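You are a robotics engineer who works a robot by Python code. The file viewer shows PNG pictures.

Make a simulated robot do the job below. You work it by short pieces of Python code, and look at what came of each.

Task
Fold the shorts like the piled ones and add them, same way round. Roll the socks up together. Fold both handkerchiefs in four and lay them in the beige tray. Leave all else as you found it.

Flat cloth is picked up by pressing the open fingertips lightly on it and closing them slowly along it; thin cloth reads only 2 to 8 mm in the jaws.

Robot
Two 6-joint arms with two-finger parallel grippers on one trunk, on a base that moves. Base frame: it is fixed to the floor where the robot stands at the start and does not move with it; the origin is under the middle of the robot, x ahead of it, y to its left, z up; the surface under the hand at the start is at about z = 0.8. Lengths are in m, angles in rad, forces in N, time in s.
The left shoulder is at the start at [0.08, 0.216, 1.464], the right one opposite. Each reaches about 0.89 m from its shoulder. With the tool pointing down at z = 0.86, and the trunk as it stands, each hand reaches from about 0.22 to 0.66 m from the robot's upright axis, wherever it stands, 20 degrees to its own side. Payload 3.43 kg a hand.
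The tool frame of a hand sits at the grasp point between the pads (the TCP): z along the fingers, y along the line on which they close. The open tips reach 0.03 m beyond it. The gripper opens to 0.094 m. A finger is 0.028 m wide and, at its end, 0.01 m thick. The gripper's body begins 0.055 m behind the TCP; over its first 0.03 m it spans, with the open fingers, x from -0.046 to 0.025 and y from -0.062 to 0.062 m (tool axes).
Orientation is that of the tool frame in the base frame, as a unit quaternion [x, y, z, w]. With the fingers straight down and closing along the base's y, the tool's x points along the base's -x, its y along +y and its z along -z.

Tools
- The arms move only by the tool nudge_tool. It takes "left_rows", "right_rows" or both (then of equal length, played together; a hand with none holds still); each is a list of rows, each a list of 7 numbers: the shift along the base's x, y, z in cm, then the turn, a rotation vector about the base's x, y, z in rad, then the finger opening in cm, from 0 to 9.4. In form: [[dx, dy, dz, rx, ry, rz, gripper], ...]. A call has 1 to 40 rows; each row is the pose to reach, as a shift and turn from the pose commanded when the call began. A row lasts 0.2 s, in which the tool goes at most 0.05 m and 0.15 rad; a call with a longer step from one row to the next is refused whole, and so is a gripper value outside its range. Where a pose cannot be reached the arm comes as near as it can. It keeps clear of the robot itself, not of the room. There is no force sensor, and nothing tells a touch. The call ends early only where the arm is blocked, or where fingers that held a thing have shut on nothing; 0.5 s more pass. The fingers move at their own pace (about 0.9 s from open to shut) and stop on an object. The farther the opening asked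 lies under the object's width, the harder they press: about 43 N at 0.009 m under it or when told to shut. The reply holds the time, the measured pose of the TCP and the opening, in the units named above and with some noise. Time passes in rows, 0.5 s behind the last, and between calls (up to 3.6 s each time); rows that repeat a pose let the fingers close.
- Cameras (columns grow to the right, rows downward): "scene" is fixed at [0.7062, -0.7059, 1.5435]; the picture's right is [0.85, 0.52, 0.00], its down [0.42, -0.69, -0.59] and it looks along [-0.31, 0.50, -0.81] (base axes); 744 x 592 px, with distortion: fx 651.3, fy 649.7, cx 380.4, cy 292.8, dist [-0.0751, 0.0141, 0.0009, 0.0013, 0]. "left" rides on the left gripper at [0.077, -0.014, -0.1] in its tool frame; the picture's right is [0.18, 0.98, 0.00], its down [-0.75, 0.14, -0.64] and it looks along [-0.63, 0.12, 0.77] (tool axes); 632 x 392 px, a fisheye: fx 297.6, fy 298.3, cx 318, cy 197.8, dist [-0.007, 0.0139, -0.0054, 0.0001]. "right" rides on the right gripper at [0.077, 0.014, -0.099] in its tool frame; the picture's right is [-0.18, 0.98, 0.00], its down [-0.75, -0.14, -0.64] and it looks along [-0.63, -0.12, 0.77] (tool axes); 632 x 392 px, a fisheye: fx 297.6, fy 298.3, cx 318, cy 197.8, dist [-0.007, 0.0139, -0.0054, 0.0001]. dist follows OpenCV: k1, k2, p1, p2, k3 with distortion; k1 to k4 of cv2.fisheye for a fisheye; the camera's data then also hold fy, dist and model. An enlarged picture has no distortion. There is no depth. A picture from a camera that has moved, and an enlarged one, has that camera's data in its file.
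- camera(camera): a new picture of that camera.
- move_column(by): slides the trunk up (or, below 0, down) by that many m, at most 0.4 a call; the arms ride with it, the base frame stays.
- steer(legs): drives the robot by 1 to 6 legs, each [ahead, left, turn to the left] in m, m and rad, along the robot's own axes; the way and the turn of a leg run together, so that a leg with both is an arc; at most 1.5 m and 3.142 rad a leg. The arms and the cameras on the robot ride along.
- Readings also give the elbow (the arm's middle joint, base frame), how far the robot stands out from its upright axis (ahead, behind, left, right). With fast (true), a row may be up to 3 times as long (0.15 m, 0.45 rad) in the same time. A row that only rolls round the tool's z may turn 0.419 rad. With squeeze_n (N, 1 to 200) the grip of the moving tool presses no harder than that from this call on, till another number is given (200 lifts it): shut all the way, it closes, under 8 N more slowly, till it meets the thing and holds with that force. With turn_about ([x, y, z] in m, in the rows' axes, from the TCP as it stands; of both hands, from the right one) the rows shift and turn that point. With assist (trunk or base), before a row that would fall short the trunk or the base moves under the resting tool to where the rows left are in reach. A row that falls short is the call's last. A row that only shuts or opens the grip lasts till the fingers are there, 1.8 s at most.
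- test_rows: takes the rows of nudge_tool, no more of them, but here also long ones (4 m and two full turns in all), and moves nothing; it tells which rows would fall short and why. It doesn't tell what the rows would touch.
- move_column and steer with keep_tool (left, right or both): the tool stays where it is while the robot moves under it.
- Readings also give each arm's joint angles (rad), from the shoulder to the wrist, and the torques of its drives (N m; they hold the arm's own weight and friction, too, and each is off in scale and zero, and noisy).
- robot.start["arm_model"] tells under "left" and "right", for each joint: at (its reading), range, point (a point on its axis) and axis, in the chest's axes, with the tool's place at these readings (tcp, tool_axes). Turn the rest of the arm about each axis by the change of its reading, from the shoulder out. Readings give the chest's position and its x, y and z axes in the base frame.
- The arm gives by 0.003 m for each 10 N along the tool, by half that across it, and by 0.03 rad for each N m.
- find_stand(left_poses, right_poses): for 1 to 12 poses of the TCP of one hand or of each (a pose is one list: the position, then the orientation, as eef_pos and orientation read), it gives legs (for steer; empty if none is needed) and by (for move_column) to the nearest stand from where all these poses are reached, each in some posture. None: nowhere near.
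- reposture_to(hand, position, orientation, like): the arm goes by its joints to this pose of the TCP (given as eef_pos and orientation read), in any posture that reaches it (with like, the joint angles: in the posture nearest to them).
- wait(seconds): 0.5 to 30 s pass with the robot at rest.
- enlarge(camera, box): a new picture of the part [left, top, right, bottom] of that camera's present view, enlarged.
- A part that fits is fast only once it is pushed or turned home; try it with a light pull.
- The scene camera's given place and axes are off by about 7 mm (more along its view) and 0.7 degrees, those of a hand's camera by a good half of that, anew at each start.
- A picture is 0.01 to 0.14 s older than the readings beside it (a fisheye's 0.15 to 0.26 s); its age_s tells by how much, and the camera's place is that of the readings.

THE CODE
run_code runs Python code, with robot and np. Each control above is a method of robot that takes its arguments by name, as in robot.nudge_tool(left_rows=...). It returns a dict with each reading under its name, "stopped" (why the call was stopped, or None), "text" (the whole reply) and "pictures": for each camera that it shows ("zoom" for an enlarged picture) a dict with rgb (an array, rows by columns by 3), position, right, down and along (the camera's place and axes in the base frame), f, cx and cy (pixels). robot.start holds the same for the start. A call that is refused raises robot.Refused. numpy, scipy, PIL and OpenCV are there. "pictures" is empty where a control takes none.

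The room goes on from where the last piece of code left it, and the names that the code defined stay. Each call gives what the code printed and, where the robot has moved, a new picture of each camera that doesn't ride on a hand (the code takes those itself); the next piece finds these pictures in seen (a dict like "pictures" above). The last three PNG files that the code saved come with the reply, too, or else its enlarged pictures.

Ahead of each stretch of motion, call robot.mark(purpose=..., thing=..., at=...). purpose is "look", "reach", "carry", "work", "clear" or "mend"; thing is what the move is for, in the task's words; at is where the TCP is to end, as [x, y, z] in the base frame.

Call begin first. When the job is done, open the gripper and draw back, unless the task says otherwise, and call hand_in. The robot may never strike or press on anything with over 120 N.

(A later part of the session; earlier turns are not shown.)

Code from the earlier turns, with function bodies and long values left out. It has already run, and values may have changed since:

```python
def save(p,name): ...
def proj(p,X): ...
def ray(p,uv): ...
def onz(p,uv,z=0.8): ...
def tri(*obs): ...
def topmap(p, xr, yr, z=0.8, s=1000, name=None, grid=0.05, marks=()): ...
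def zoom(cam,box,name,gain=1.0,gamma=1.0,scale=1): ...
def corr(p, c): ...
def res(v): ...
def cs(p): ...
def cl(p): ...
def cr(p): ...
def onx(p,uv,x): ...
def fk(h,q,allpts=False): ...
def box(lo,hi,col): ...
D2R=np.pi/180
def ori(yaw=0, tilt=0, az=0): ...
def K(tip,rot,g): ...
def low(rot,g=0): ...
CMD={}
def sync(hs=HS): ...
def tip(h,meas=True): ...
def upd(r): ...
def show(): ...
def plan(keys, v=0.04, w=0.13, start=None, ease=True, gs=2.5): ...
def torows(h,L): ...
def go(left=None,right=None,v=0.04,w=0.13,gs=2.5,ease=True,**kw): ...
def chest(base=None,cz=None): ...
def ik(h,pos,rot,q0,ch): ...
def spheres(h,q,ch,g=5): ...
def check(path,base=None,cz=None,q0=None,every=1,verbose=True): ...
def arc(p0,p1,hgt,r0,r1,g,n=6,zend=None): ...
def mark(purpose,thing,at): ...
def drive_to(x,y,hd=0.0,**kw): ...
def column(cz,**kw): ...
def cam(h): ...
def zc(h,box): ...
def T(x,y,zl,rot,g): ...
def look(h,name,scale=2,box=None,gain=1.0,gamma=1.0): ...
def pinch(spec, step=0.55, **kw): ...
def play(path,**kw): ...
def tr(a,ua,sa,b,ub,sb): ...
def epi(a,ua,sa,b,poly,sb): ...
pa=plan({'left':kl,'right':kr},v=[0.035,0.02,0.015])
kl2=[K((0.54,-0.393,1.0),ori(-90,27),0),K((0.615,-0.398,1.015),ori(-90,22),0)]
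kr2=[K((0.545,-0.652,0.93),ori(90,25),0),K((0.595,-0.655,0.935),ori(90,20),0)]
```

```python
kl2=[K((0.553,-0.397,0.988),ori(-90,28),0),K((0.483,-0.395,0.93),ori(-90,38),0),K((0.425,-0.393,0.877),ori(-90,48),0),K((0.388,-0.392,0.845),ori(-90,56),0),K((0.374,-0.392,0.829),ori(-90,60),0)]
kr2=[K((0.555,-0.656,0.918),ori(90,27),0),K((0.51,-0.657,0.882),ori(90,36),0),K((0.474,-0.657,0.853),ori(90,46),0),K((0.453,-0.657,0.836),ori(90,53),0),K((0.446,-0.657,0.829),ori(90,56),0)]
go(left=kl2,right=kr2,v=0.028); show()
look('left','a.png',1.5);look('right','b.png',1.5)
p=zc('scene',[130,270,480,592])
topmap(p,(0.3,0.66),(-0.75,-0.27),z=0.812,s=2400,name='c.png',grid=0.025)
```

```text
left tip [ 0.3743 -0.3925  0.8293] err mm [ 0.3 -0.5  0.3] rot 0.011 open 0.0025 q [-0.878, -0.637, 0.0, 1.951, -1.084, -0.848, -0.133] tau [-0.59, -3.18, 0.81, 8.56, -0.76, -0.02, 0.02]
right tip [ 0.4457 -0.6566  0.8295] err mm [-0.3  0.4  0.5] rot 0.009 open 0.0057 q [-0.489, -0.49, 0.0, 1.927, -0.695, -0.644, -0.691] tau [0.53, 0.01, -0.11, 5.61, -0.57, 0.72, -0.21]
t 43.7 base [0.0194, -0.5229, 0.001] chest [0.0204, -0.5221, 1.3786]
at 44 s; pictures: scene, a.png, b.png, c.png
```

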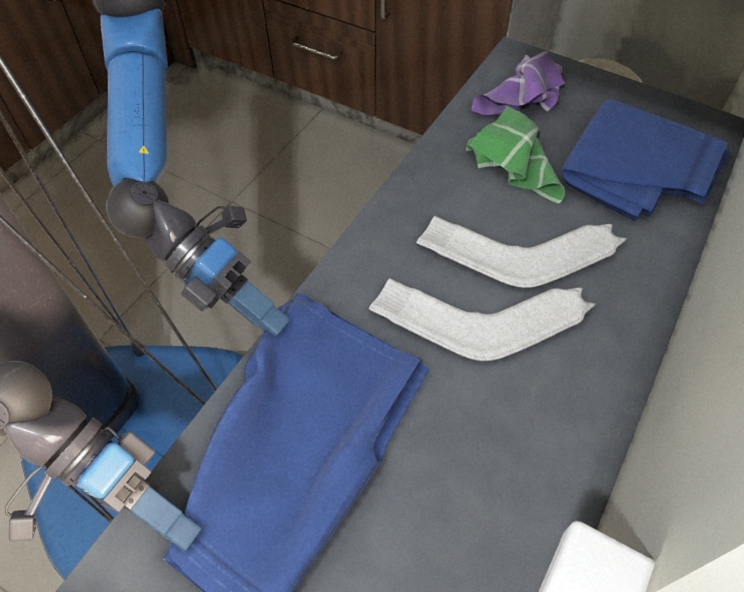

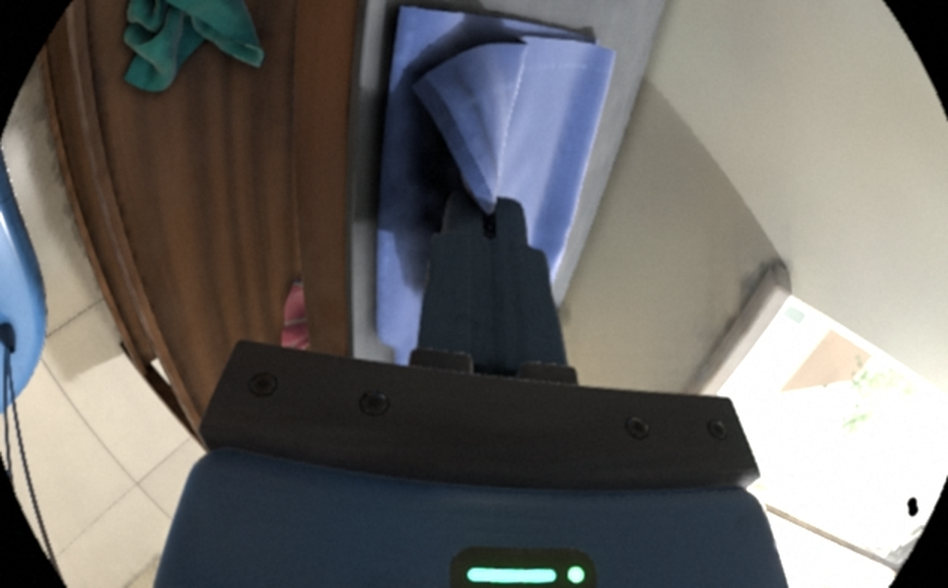

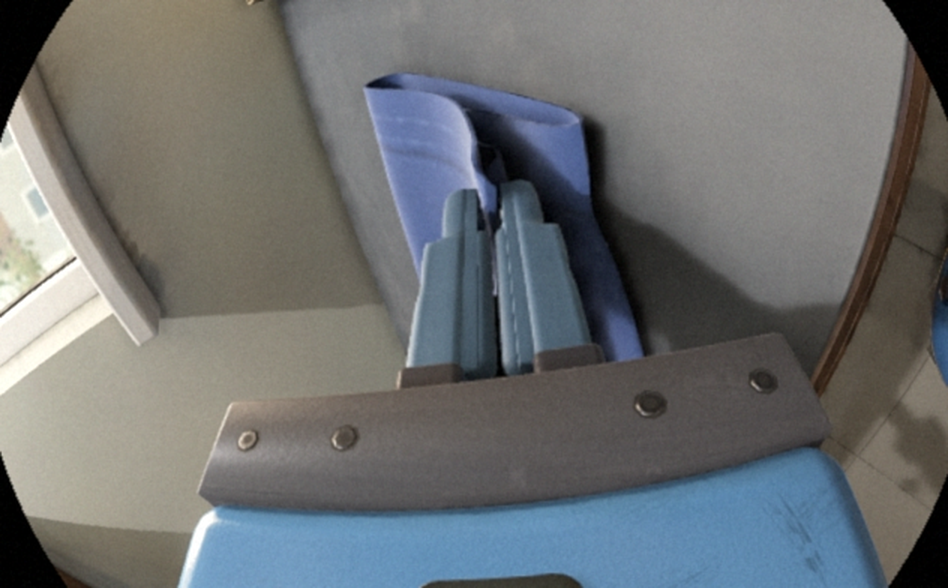

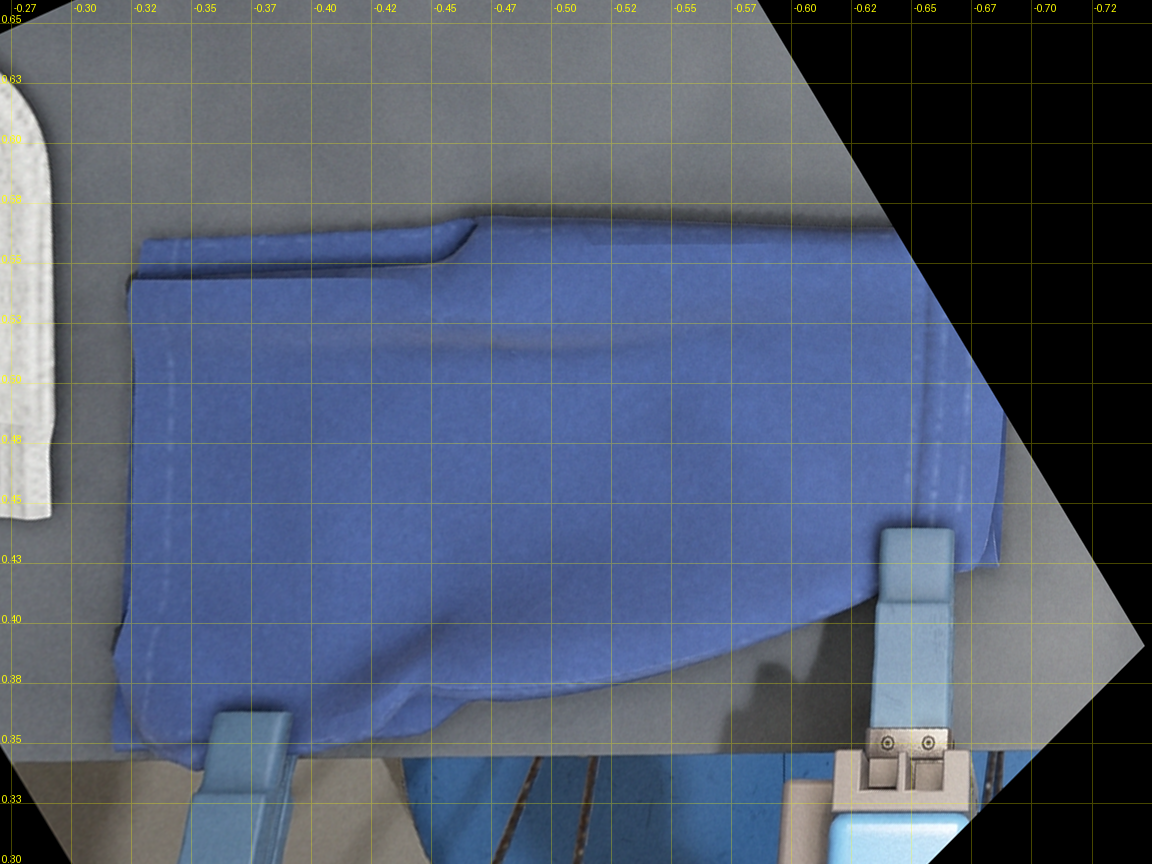

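```python
def shift(h,d,g=None,rot=None):
    r=rot if rot is not None else CMD[h][1]
    return K(tip(h,False)+np.array(d),r,CMD[h][2] if g is None else g)
kl=[shift('left',(0.003,0,0.006),2.2),shift('left',(-0.035,0,0.024),2.6),K((0.385,-0.41,0.915),ori(-110,28),4.5),K((0.52,-0.47,0.93),ori(-175,6),5.5)]
kr=[shift('right',(0.004,0,0.007),2.4),shift('right',(-0.032,0,0.027),2.8),K((0.41,-0.665,0.885),ori(62,30),4.5),K((0.44,-0.673,0.895),ori(0,4),5.5)]
pa=plan({'left':kl,'right':kr},v=0.035,gs=1.3); q=check(pa,every=3)
mark('clear','shorts',kr[-1][0])
if play(pa):
    mark('reach','shorts',(0.44,-0.673,0.832)); column(1.335)
show()
p=zc('scene',[130,270,480,592])
topmap(p,(0.3,0.66),(-0.75,-0.27),z=0.812,s=2400,name='c.png',grid=0.025)
pr_=look('right','b.png',1.5,[100,0,540,260])
topmap(pr_,(0.38,0.62),(-0.77,-0.57),z=0.808,s=4000,name='a.png',grid=0.01)
```

```text
0 | l [-0.86 -0.63  1.94 -1.10 -0.83 -0.13] e0.000 wall0.432 sill0.44 tab9.000 | r [-0.48 -0.48  1.92 -0.70 -0.64 -0.69] e0.000 wall0.358 sill0.36 tab0.028 | gap 0.175
 3 | l [-1.11 -0.72  2.09 -1.04 -1.07 -0.10] e0.000 wall0.462 sill0.45 tab9.000 | r [-0.59 -0.57  2.08 -0.71 -0.79 -0.62] e0.000 wall0.386 sill0.36 tab0.089 | gap 0.176
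 6 | l [-0.66 -0.60  2.35 -0.42 -1.19 -1.09] e0.000 wall0.429 sill0.41 tab0.172 | r [-0.47 -0.49  2.23 -0.35 -1.14 -0.73] e0.000 wall0.381 sill0.35 tab0.108 | gap 0.167
 9 | l [-0.49 -0.33  2.35 -0.19 -1.61 -1.61] e0.000 wall0.389 sill0.36 tab0.169 | r [-0.37 -0.37  2.27 -0.19 -1.46 -0.62] e0.000 wall0.377 sill0.34 tab0.137 | gap 0.155
12 | l [-0.41 -0.13  2.24 -0.08 -1.79 -2.03] e0.000 wall0.351 sill0.31 tab0.186 | r [-0.34 -0.24  2.23 -0.17 -1.69 -0.33] e0.000 wall0.374 sill0.33 tab0.153 | gap 0.136
15 | l [-0.38  0.09  2.05 -0.04 -1.93 -2.39] e0.000 wall0.270 sill0.25 tab0.198 | r [-0.27 -0.12  2.16 -0.10 -1.87 -0.05] e0.000 wall0.359 sill0.30 tab0.165 | gap 0.111
18 | l [-0.39  0.27  1.81 -0.04 -1.99 -2.68] e0.000 wall0.203 sill0.16 tab0.205 | r [-0.20 -0.01  2.06 -0.02 -1.98  0.19] e0.000 wall0.331 sill0.27 tab0.171 | gap 0.095
NOT RUN: left hand would fall short: row 4 (row 4: the arm would meet the robot's body; short by 0.009 m and 0.017 rad; another posture of the arm reaches the last pose; with assist the robot looks for a place from which the rows are in reach)
left tip [ 0.3743 -0.3925  0.8293] err mm [ 0.3 -0.5  0.3] rot 0.011 open 0.0025 q [-0.878, -0.637, 0.0, 1.951, -1.084, -0.848, -0.133] tau [-0.59, -3.18, 0.81, 8.56, -0.76, -0.02, 0.02]
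right tip [ 0.4457 -0.6566  0.8295] err mm [-0.3  0.4  0.5] rot 0.009 open 0.0057 q [-0.489, -0.49, 0.0, 1.927, -0.695, -0.644, -0.691] tau [0.53, 0.01, -0.11, 5.61, -0.57, 0.72, -0.21]
t 43.7 base [0.0194, -0.5229, 0.001] chest [0.0204, -0.5221, 1.3786]
at 44 s; pictures: scene, c.png, b.png, a.png
```

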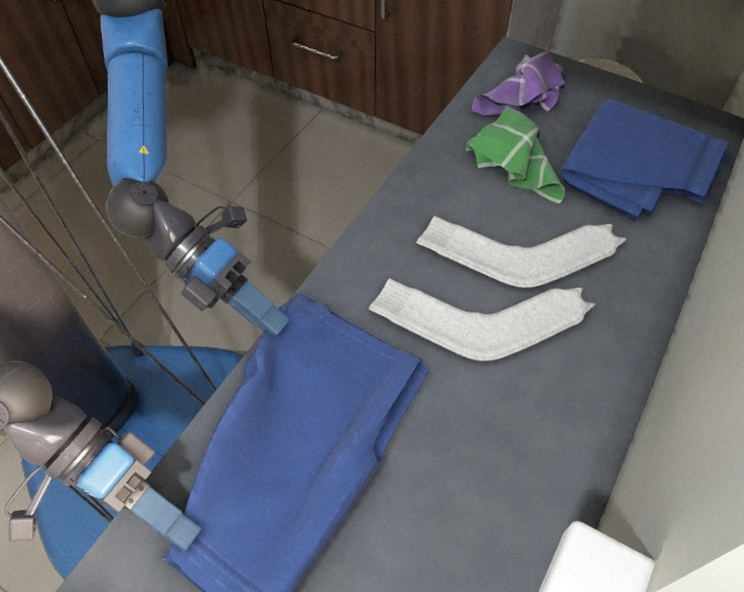

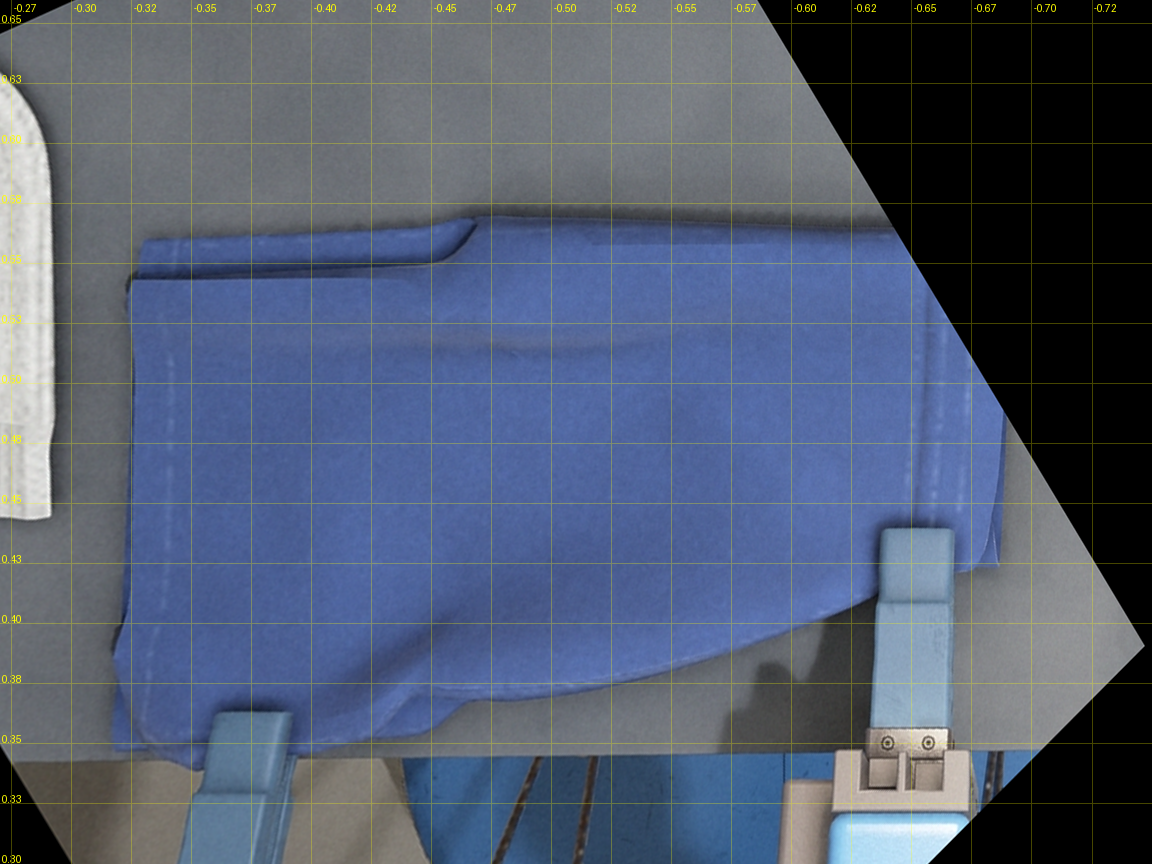

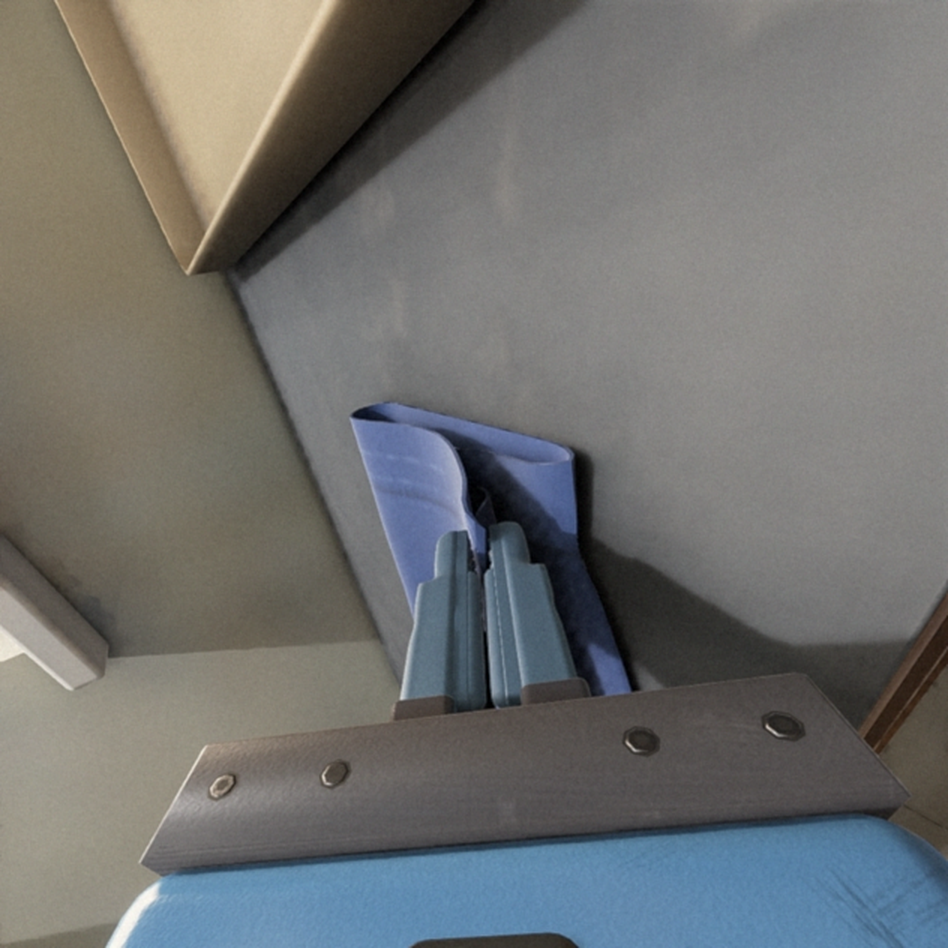

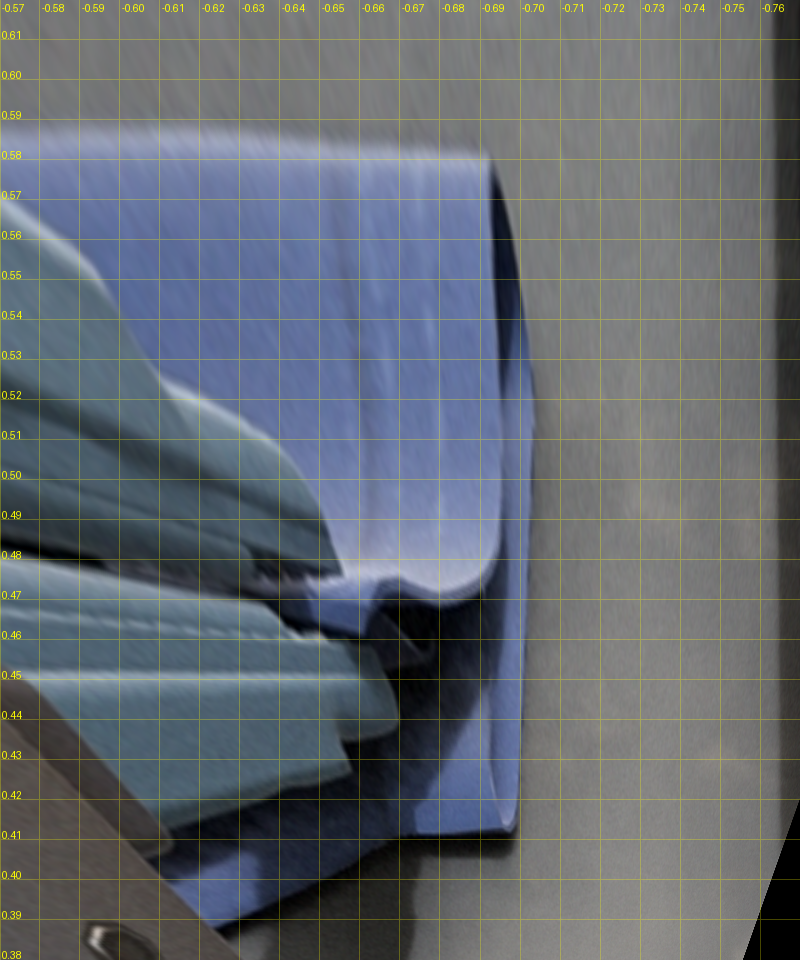

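```python
kl=[shift('left',(0.003,0,0.006),2.2),shift('left',(-0.028,0,0.026),2.6,ori(-90,49)),K((0.385,-0.41,0.915),ori(-115,24),4.5),K((0.52,-0.47,0.93),ori(-175,6),5.5)]
kr=[shift('right',(0.004,0,0.007),2.4),shift('right',(-0.032,0,0.027),2.8),K((0.41,-0.665,0.885),ori(62,30),4.5),K((0.44,-0.673,0.895),ori(0,4),5.5)]
pa=plan({'left':kl,'right':kr},v=0.035,gs=1.3)
mark('clear','shorts',kr[-1][0])
if play(pa):
    mark('reach','shorts',(0.44,-0.673,0.832)); column(1.335)
show()
p=zc('scene',[130,270,480,592])
topmap(p,(0.3,0.66),(-0.75,-0.27),z=0.812,s=2400,name='c.png',grid=0.025)
pr_=look('right','b.png',1.5,[100,0,540,260])
topmap(pr_,(0.38,0.62),(-0.77,-0.57),z=0.805,s=4000,name='a.png',grid=0.01)
```

```text
left tip [ 0.5195 -0.4699  0.8883] err mm [0. 0. 0.] rot 0.000 open 0.0548 q [-0.393, 0.272, 0.0, 1.815, -0.044, -1.991, -2.683] tau [-0.88, 13.22, 1.1, 7.87, -0.06, 0.25, 0.13]
right tip [ 0.4404 -0.6732  0.8529] err mm [0. 0. 0.] rot 0.000 open 0.0556 q [-0.197, -0.017, 0.0, 2.068, -0.014, -1.979, 0.19] tau [0.12, 6.11, -0.17, 4.35, -0.03, 0.34, -0.17]
t 49.3 base [0.0194, -0.5229, 0.001] chest [0.0201, -0.5222, 1.3363]
at 49 s; pictures: scene, c.png, b.png, a.png
```

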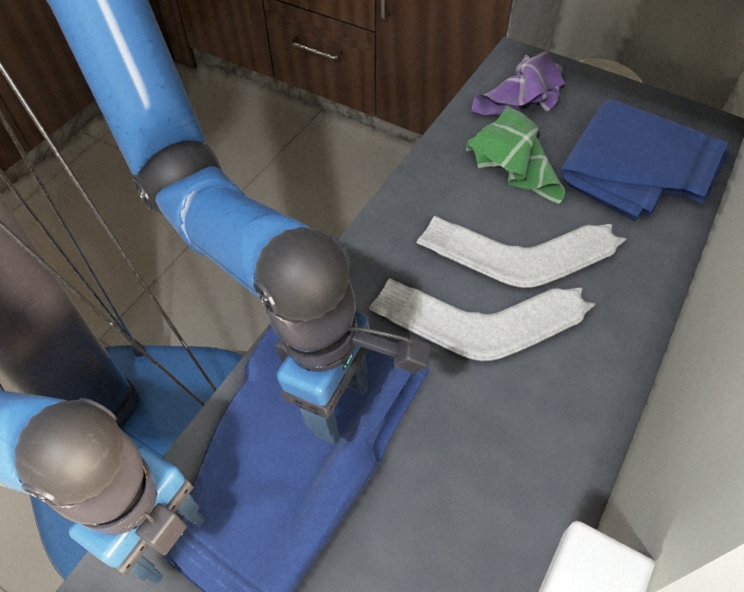

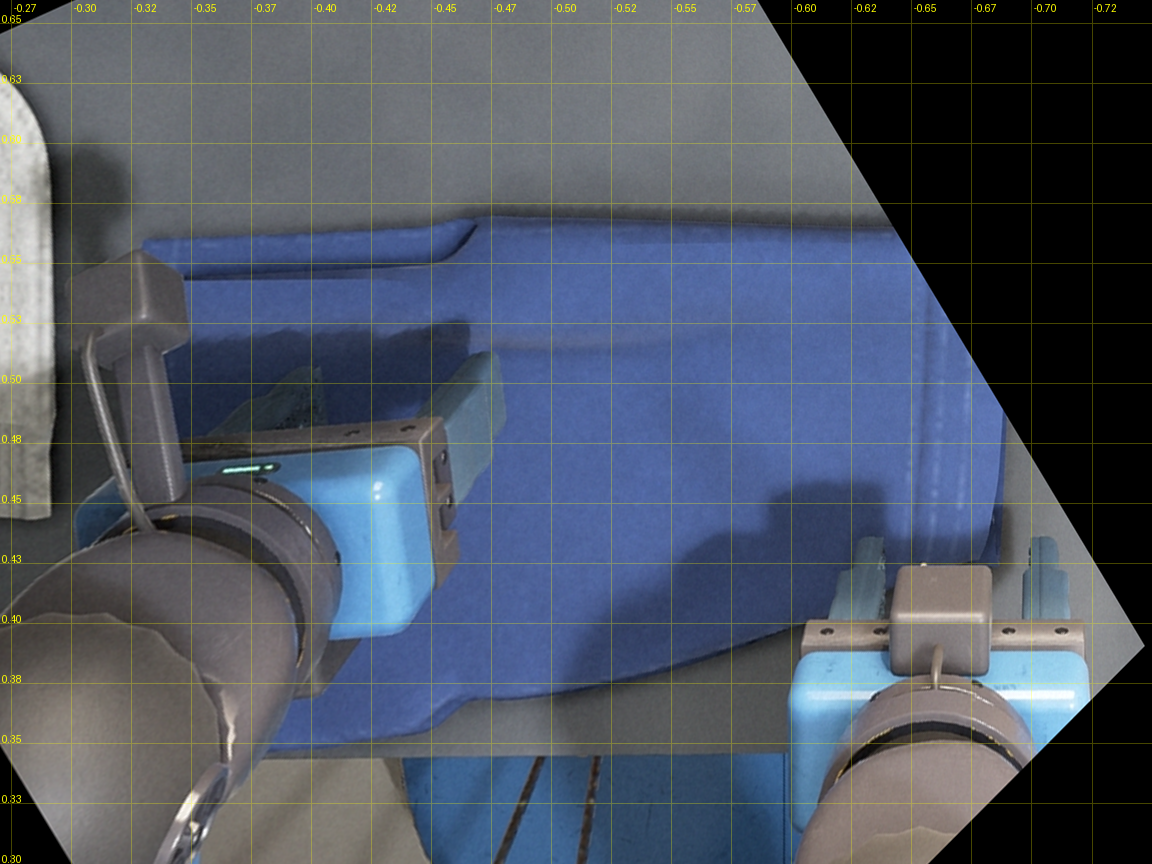

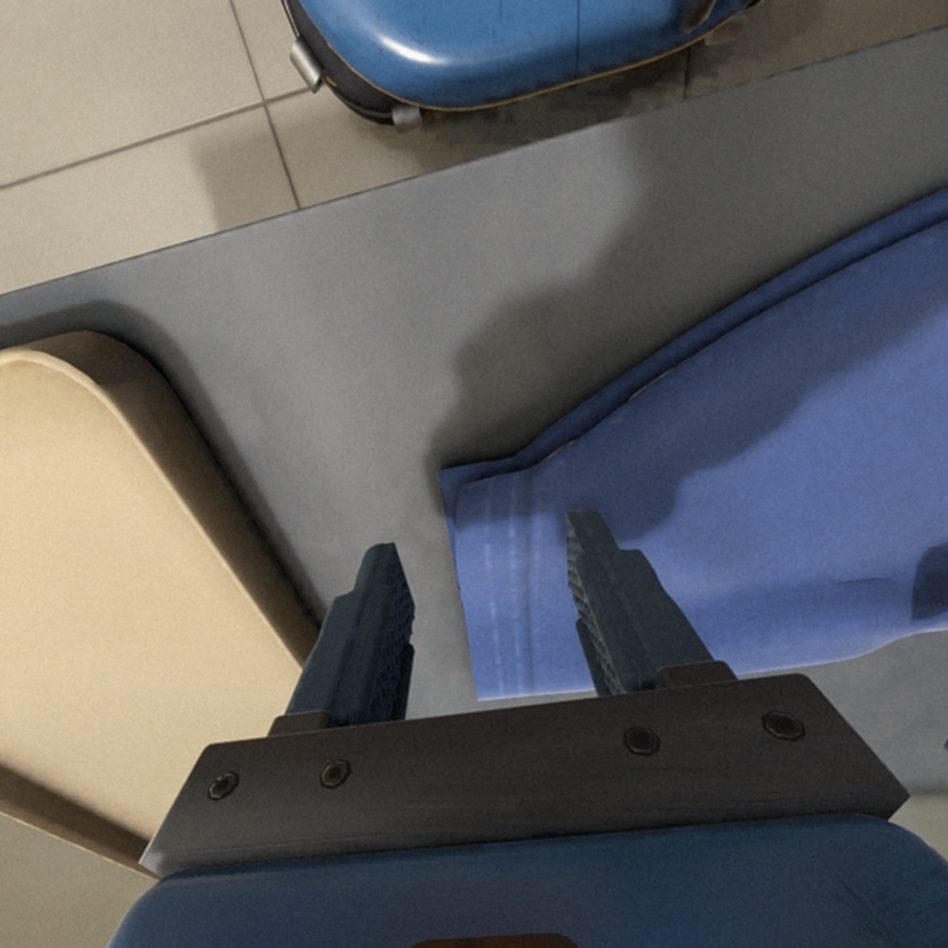

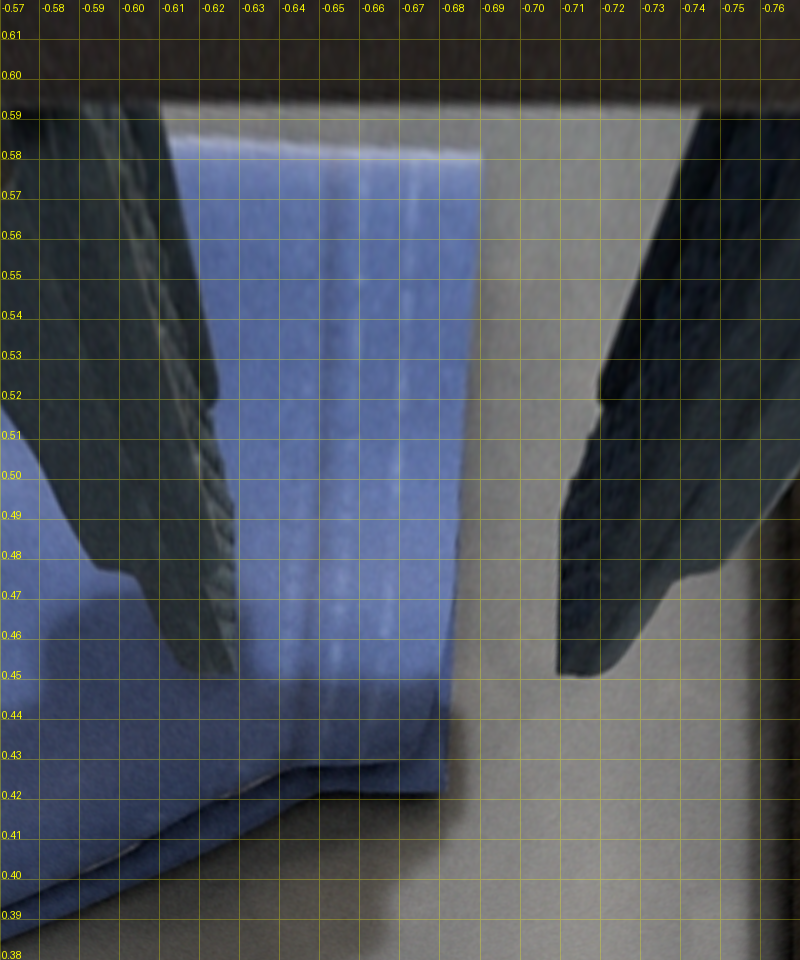

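```python
oR=ori(0,4.5,90)
go(right=[T(0.44,-0.668,0.815,oR,5.5),T(0.44,-0.668,0.800,oR,5.5)],v=[0.025,0.008]); show()
print('lowest',tip('right')[2]-low(oR,5.5))
pr_=look('right','a.png',1.6,[230,60,430,200],1.5,0.8)
pb_=look('scene','b.png',1.5,[130,480,250,592],1.5,0.85)
```

```text
left tip [ 0.5193 -0.4699  0.888 ] err mm [-0.2  0.  -0.3] rot 0.000 open 0.0548 q [-0.391, 0.272, 0.0, 1.815, -0.044, -1.991, -2.683] tau [-0.87, 13.25, 1.2, 8.04, -0.03, 0.16, 0.11]
right tip [ 0.4399 -0.668   0.803 ] err mm [-0.1  0.   0. ] rot 0.005 open 0.0556 q [-0.154, -0.019, 0.0, 1.908, 0.079, -1.874, 0.178] tau [0.41, 6.01, -0.31, 4.15, 0.12, 0.24, -0.22]
t 50.5 base [0.0193, -0.5229, 0.001] chest [0.02, -0.5222, 1.3363]
lowest 0.8000400355642445
at 50 s; pictures: scene, a.png, b.png
```

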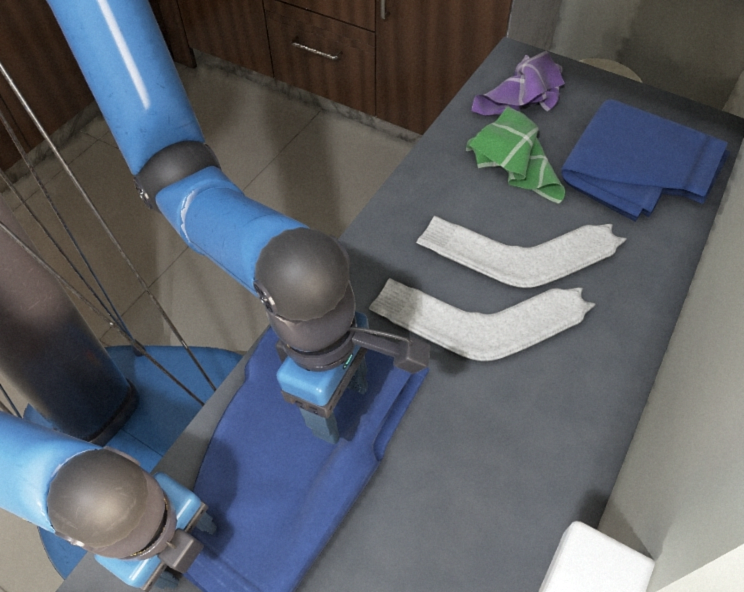

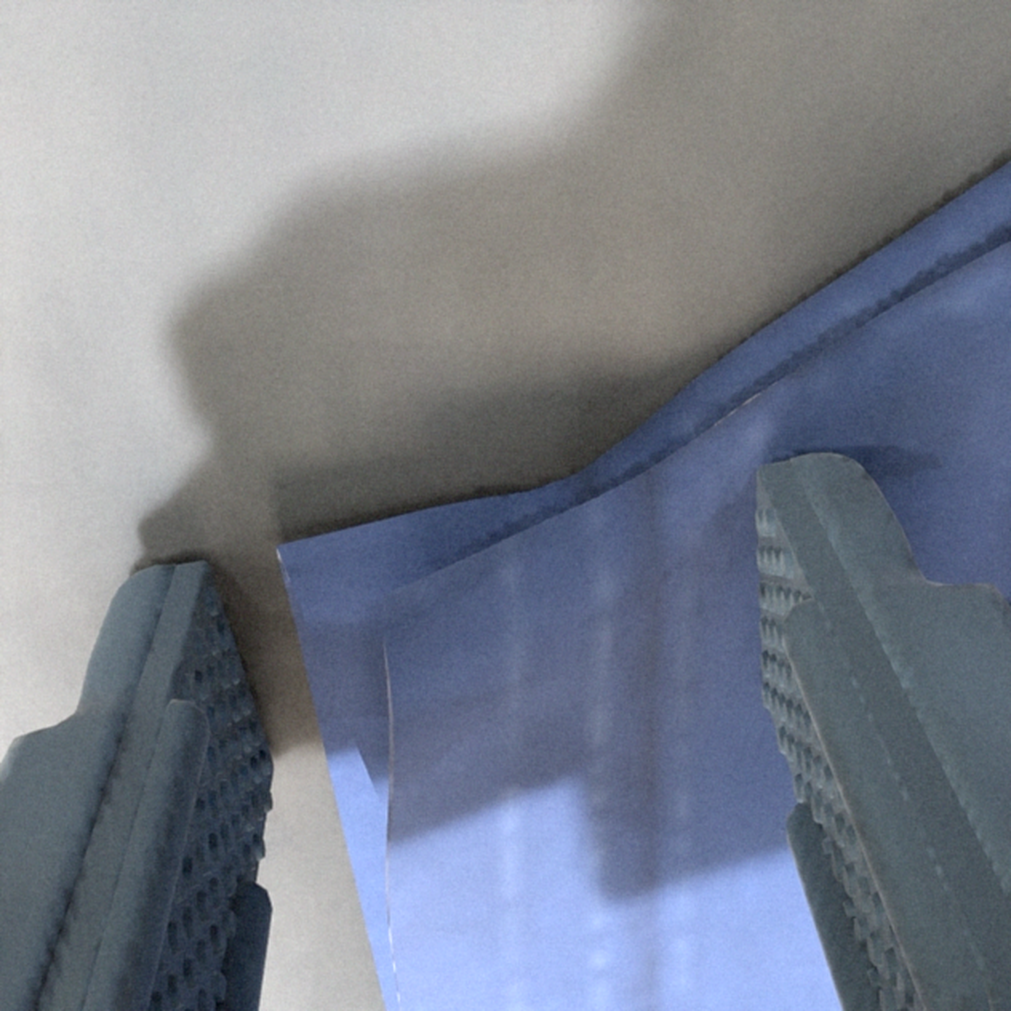

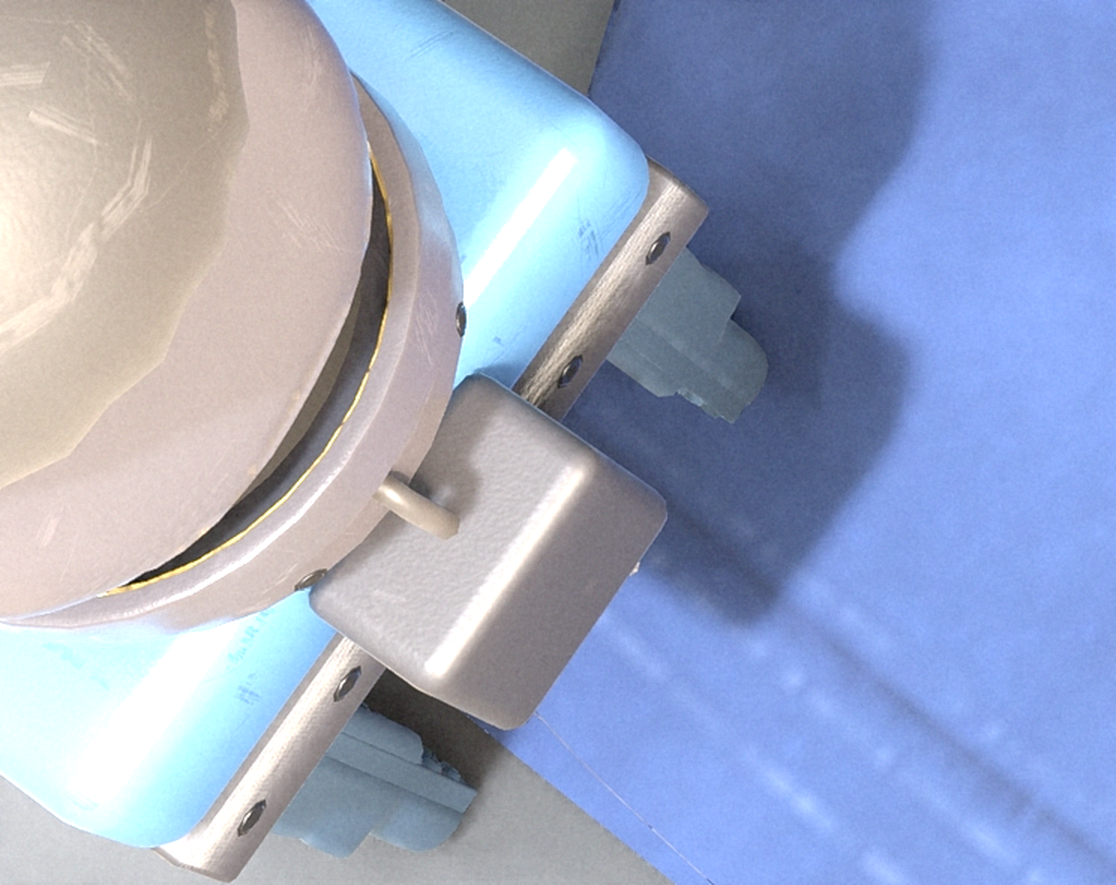

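```python
go(right=[T(0.44,-0.668,0.797,oR,5.5)],v=0.005); show()
print('lowest',tip('right')[2]-low(oR,5.5))
pr_=look('right','a.png',1.6,[230,60,430,200],1.5,0.8)
pb_=look('scene','b.png',1.5,[130,480,250,592],1.5,0.85)
```

```text
left tip [ 0.519  -0.4697  0.8881] err mm [-0.5  0.2 -0.2] rot 0.000 open 0.0548 q [-0.391, 0.272, 0.0, 1.815, -0.044, -1.99, -2.683] tau [-1.01, 13.27, 1.14, 8.01, -0.05, 0.2, 0.12]
right tip [ 0.44   -0.668   0.8027] err mm [-0.   0.   2.7] rot 0.005 open 0.0556 q [-0.154, -0.019, 0.0, 1.904, 0.077, -1.873, 0.178] tau [-0.42, 4.89, -0.32, 2.79, -0.11, 0.3, -0.09]
t 51.0 base [0.0193, -0.5229, 0.001] chest [0.0195, -0.522, 1.3364]
lowest 0.7997400355642446
at 51 s; pictures: scene, a.png, b.png
```

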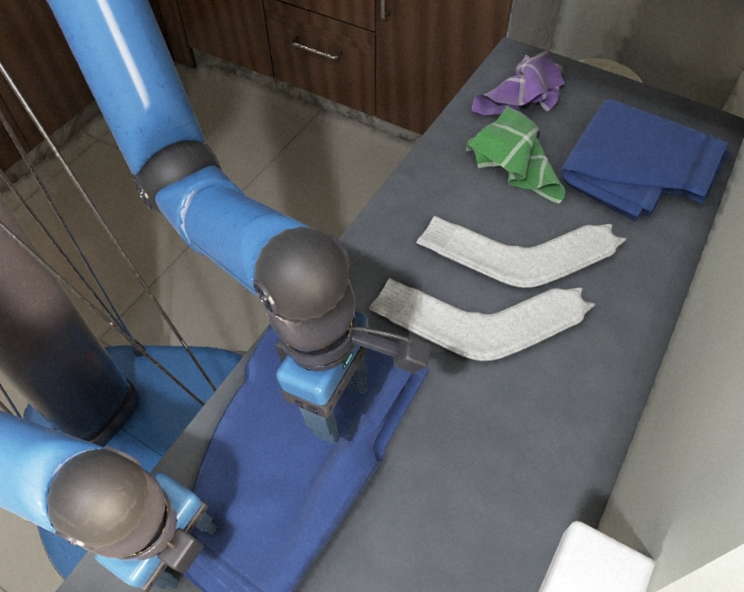

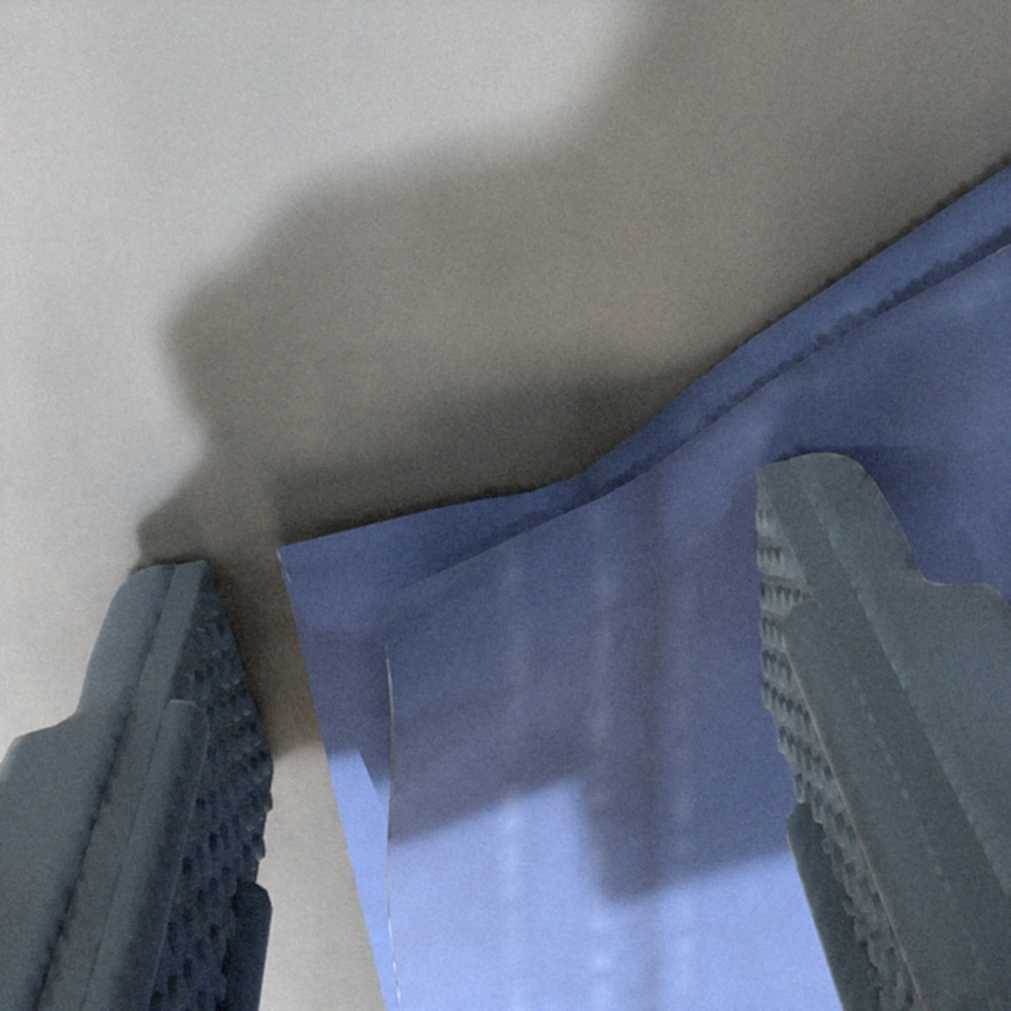

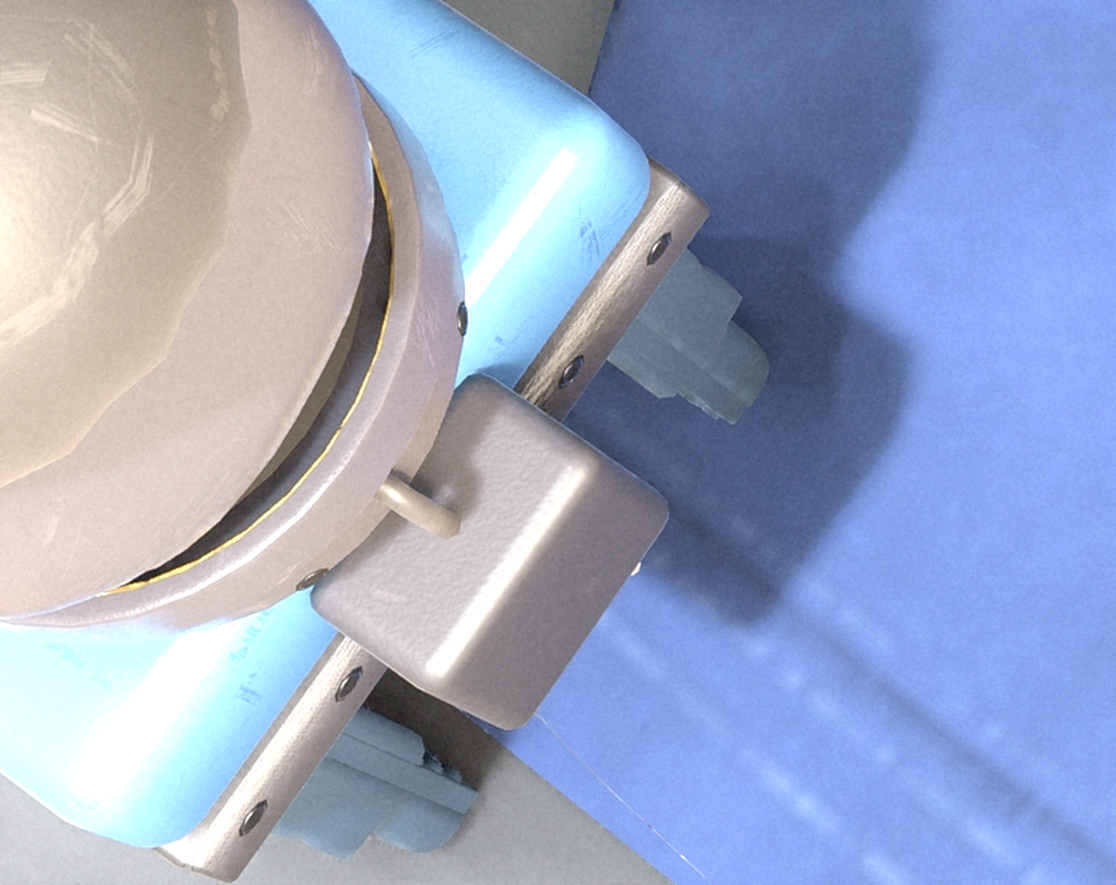

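```python
ZT=0.800
def sweep_rows(h,pin,yaw,az,g0,zin,dz,press=0.002,step=0.5,tmax=10,extra=None):
    # pin: xy of the pinning finger's pad edge; az: direction in which the sweeping finger travels
    u=np.array([np.cos(az*D2R),np.sin(az*D2R),0]); L=[]
    n=int(np.ceil((g0-1.4)/step))
    for g in list(g0+(1.4-g0)*np.arange(0,n+1)/n)+[0,0]:
        ge=max(g,0.6); t=min(tmax,np.degrees(np.arctan(dz/(ge/100+0.006))))
        rot=ori(yaw,t,az)
        if extra is not None: rot=extra*rot
        yv=np.cos(t*D2R)*u+np.array([0,0,np.sin(t*D2R)])
        L.append(K(np.array([pin[0],pin[1],zin-press])-yv*ge/200,rot,g))
    return L
L=sweep_rows('right',(0.44,-0.6405),0,90,5.5,0.805,0.0048,press=0.002)
print(L[0][0],CMD['right'][0])
mark('work','shorts',L[-1][0])
play({'right':L[1:]}); show()
pr_=look('right','a.png',1.6,[230,60,430,200],1.5,0.8)
pb_=look('scene','b.png',1.5,[130,470,290,592],1.5,0.85)
```

```text
[ 0.44   -0.6703  0.8308] [ 0.44   -0.6704  0.8298]
left tip [ 0.519  -0.4706  0.8879] err mm [-0.5 -0.7 -0.4] rot 0.000 open 0.0548 q [-0.393, 0.271, 0.0, 1.815, -0.044, -1.99, -2.683] tau [-0.98, 13.28, 1.19, 8.11, 0.02, 0.2, 0.11]
right tip [ 0.4404 -0.6456  0.8047] err mm [ 0.4 -2.2  2.3] rot 0.005 open 0.0083 q [-0.155, -0.016, 0.0, 1.901, 0.173, -1.857, 0.208] tau [-1.52, 4.88, -0.07, 2.46, 1.36, 0.47, -0.13]
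t 53.6 base [0.0194, -0.523, 0.001] chest [0.0199, -0.5229, 1.3363]
at 54 s; pictures: scene, a.png, b.png
```

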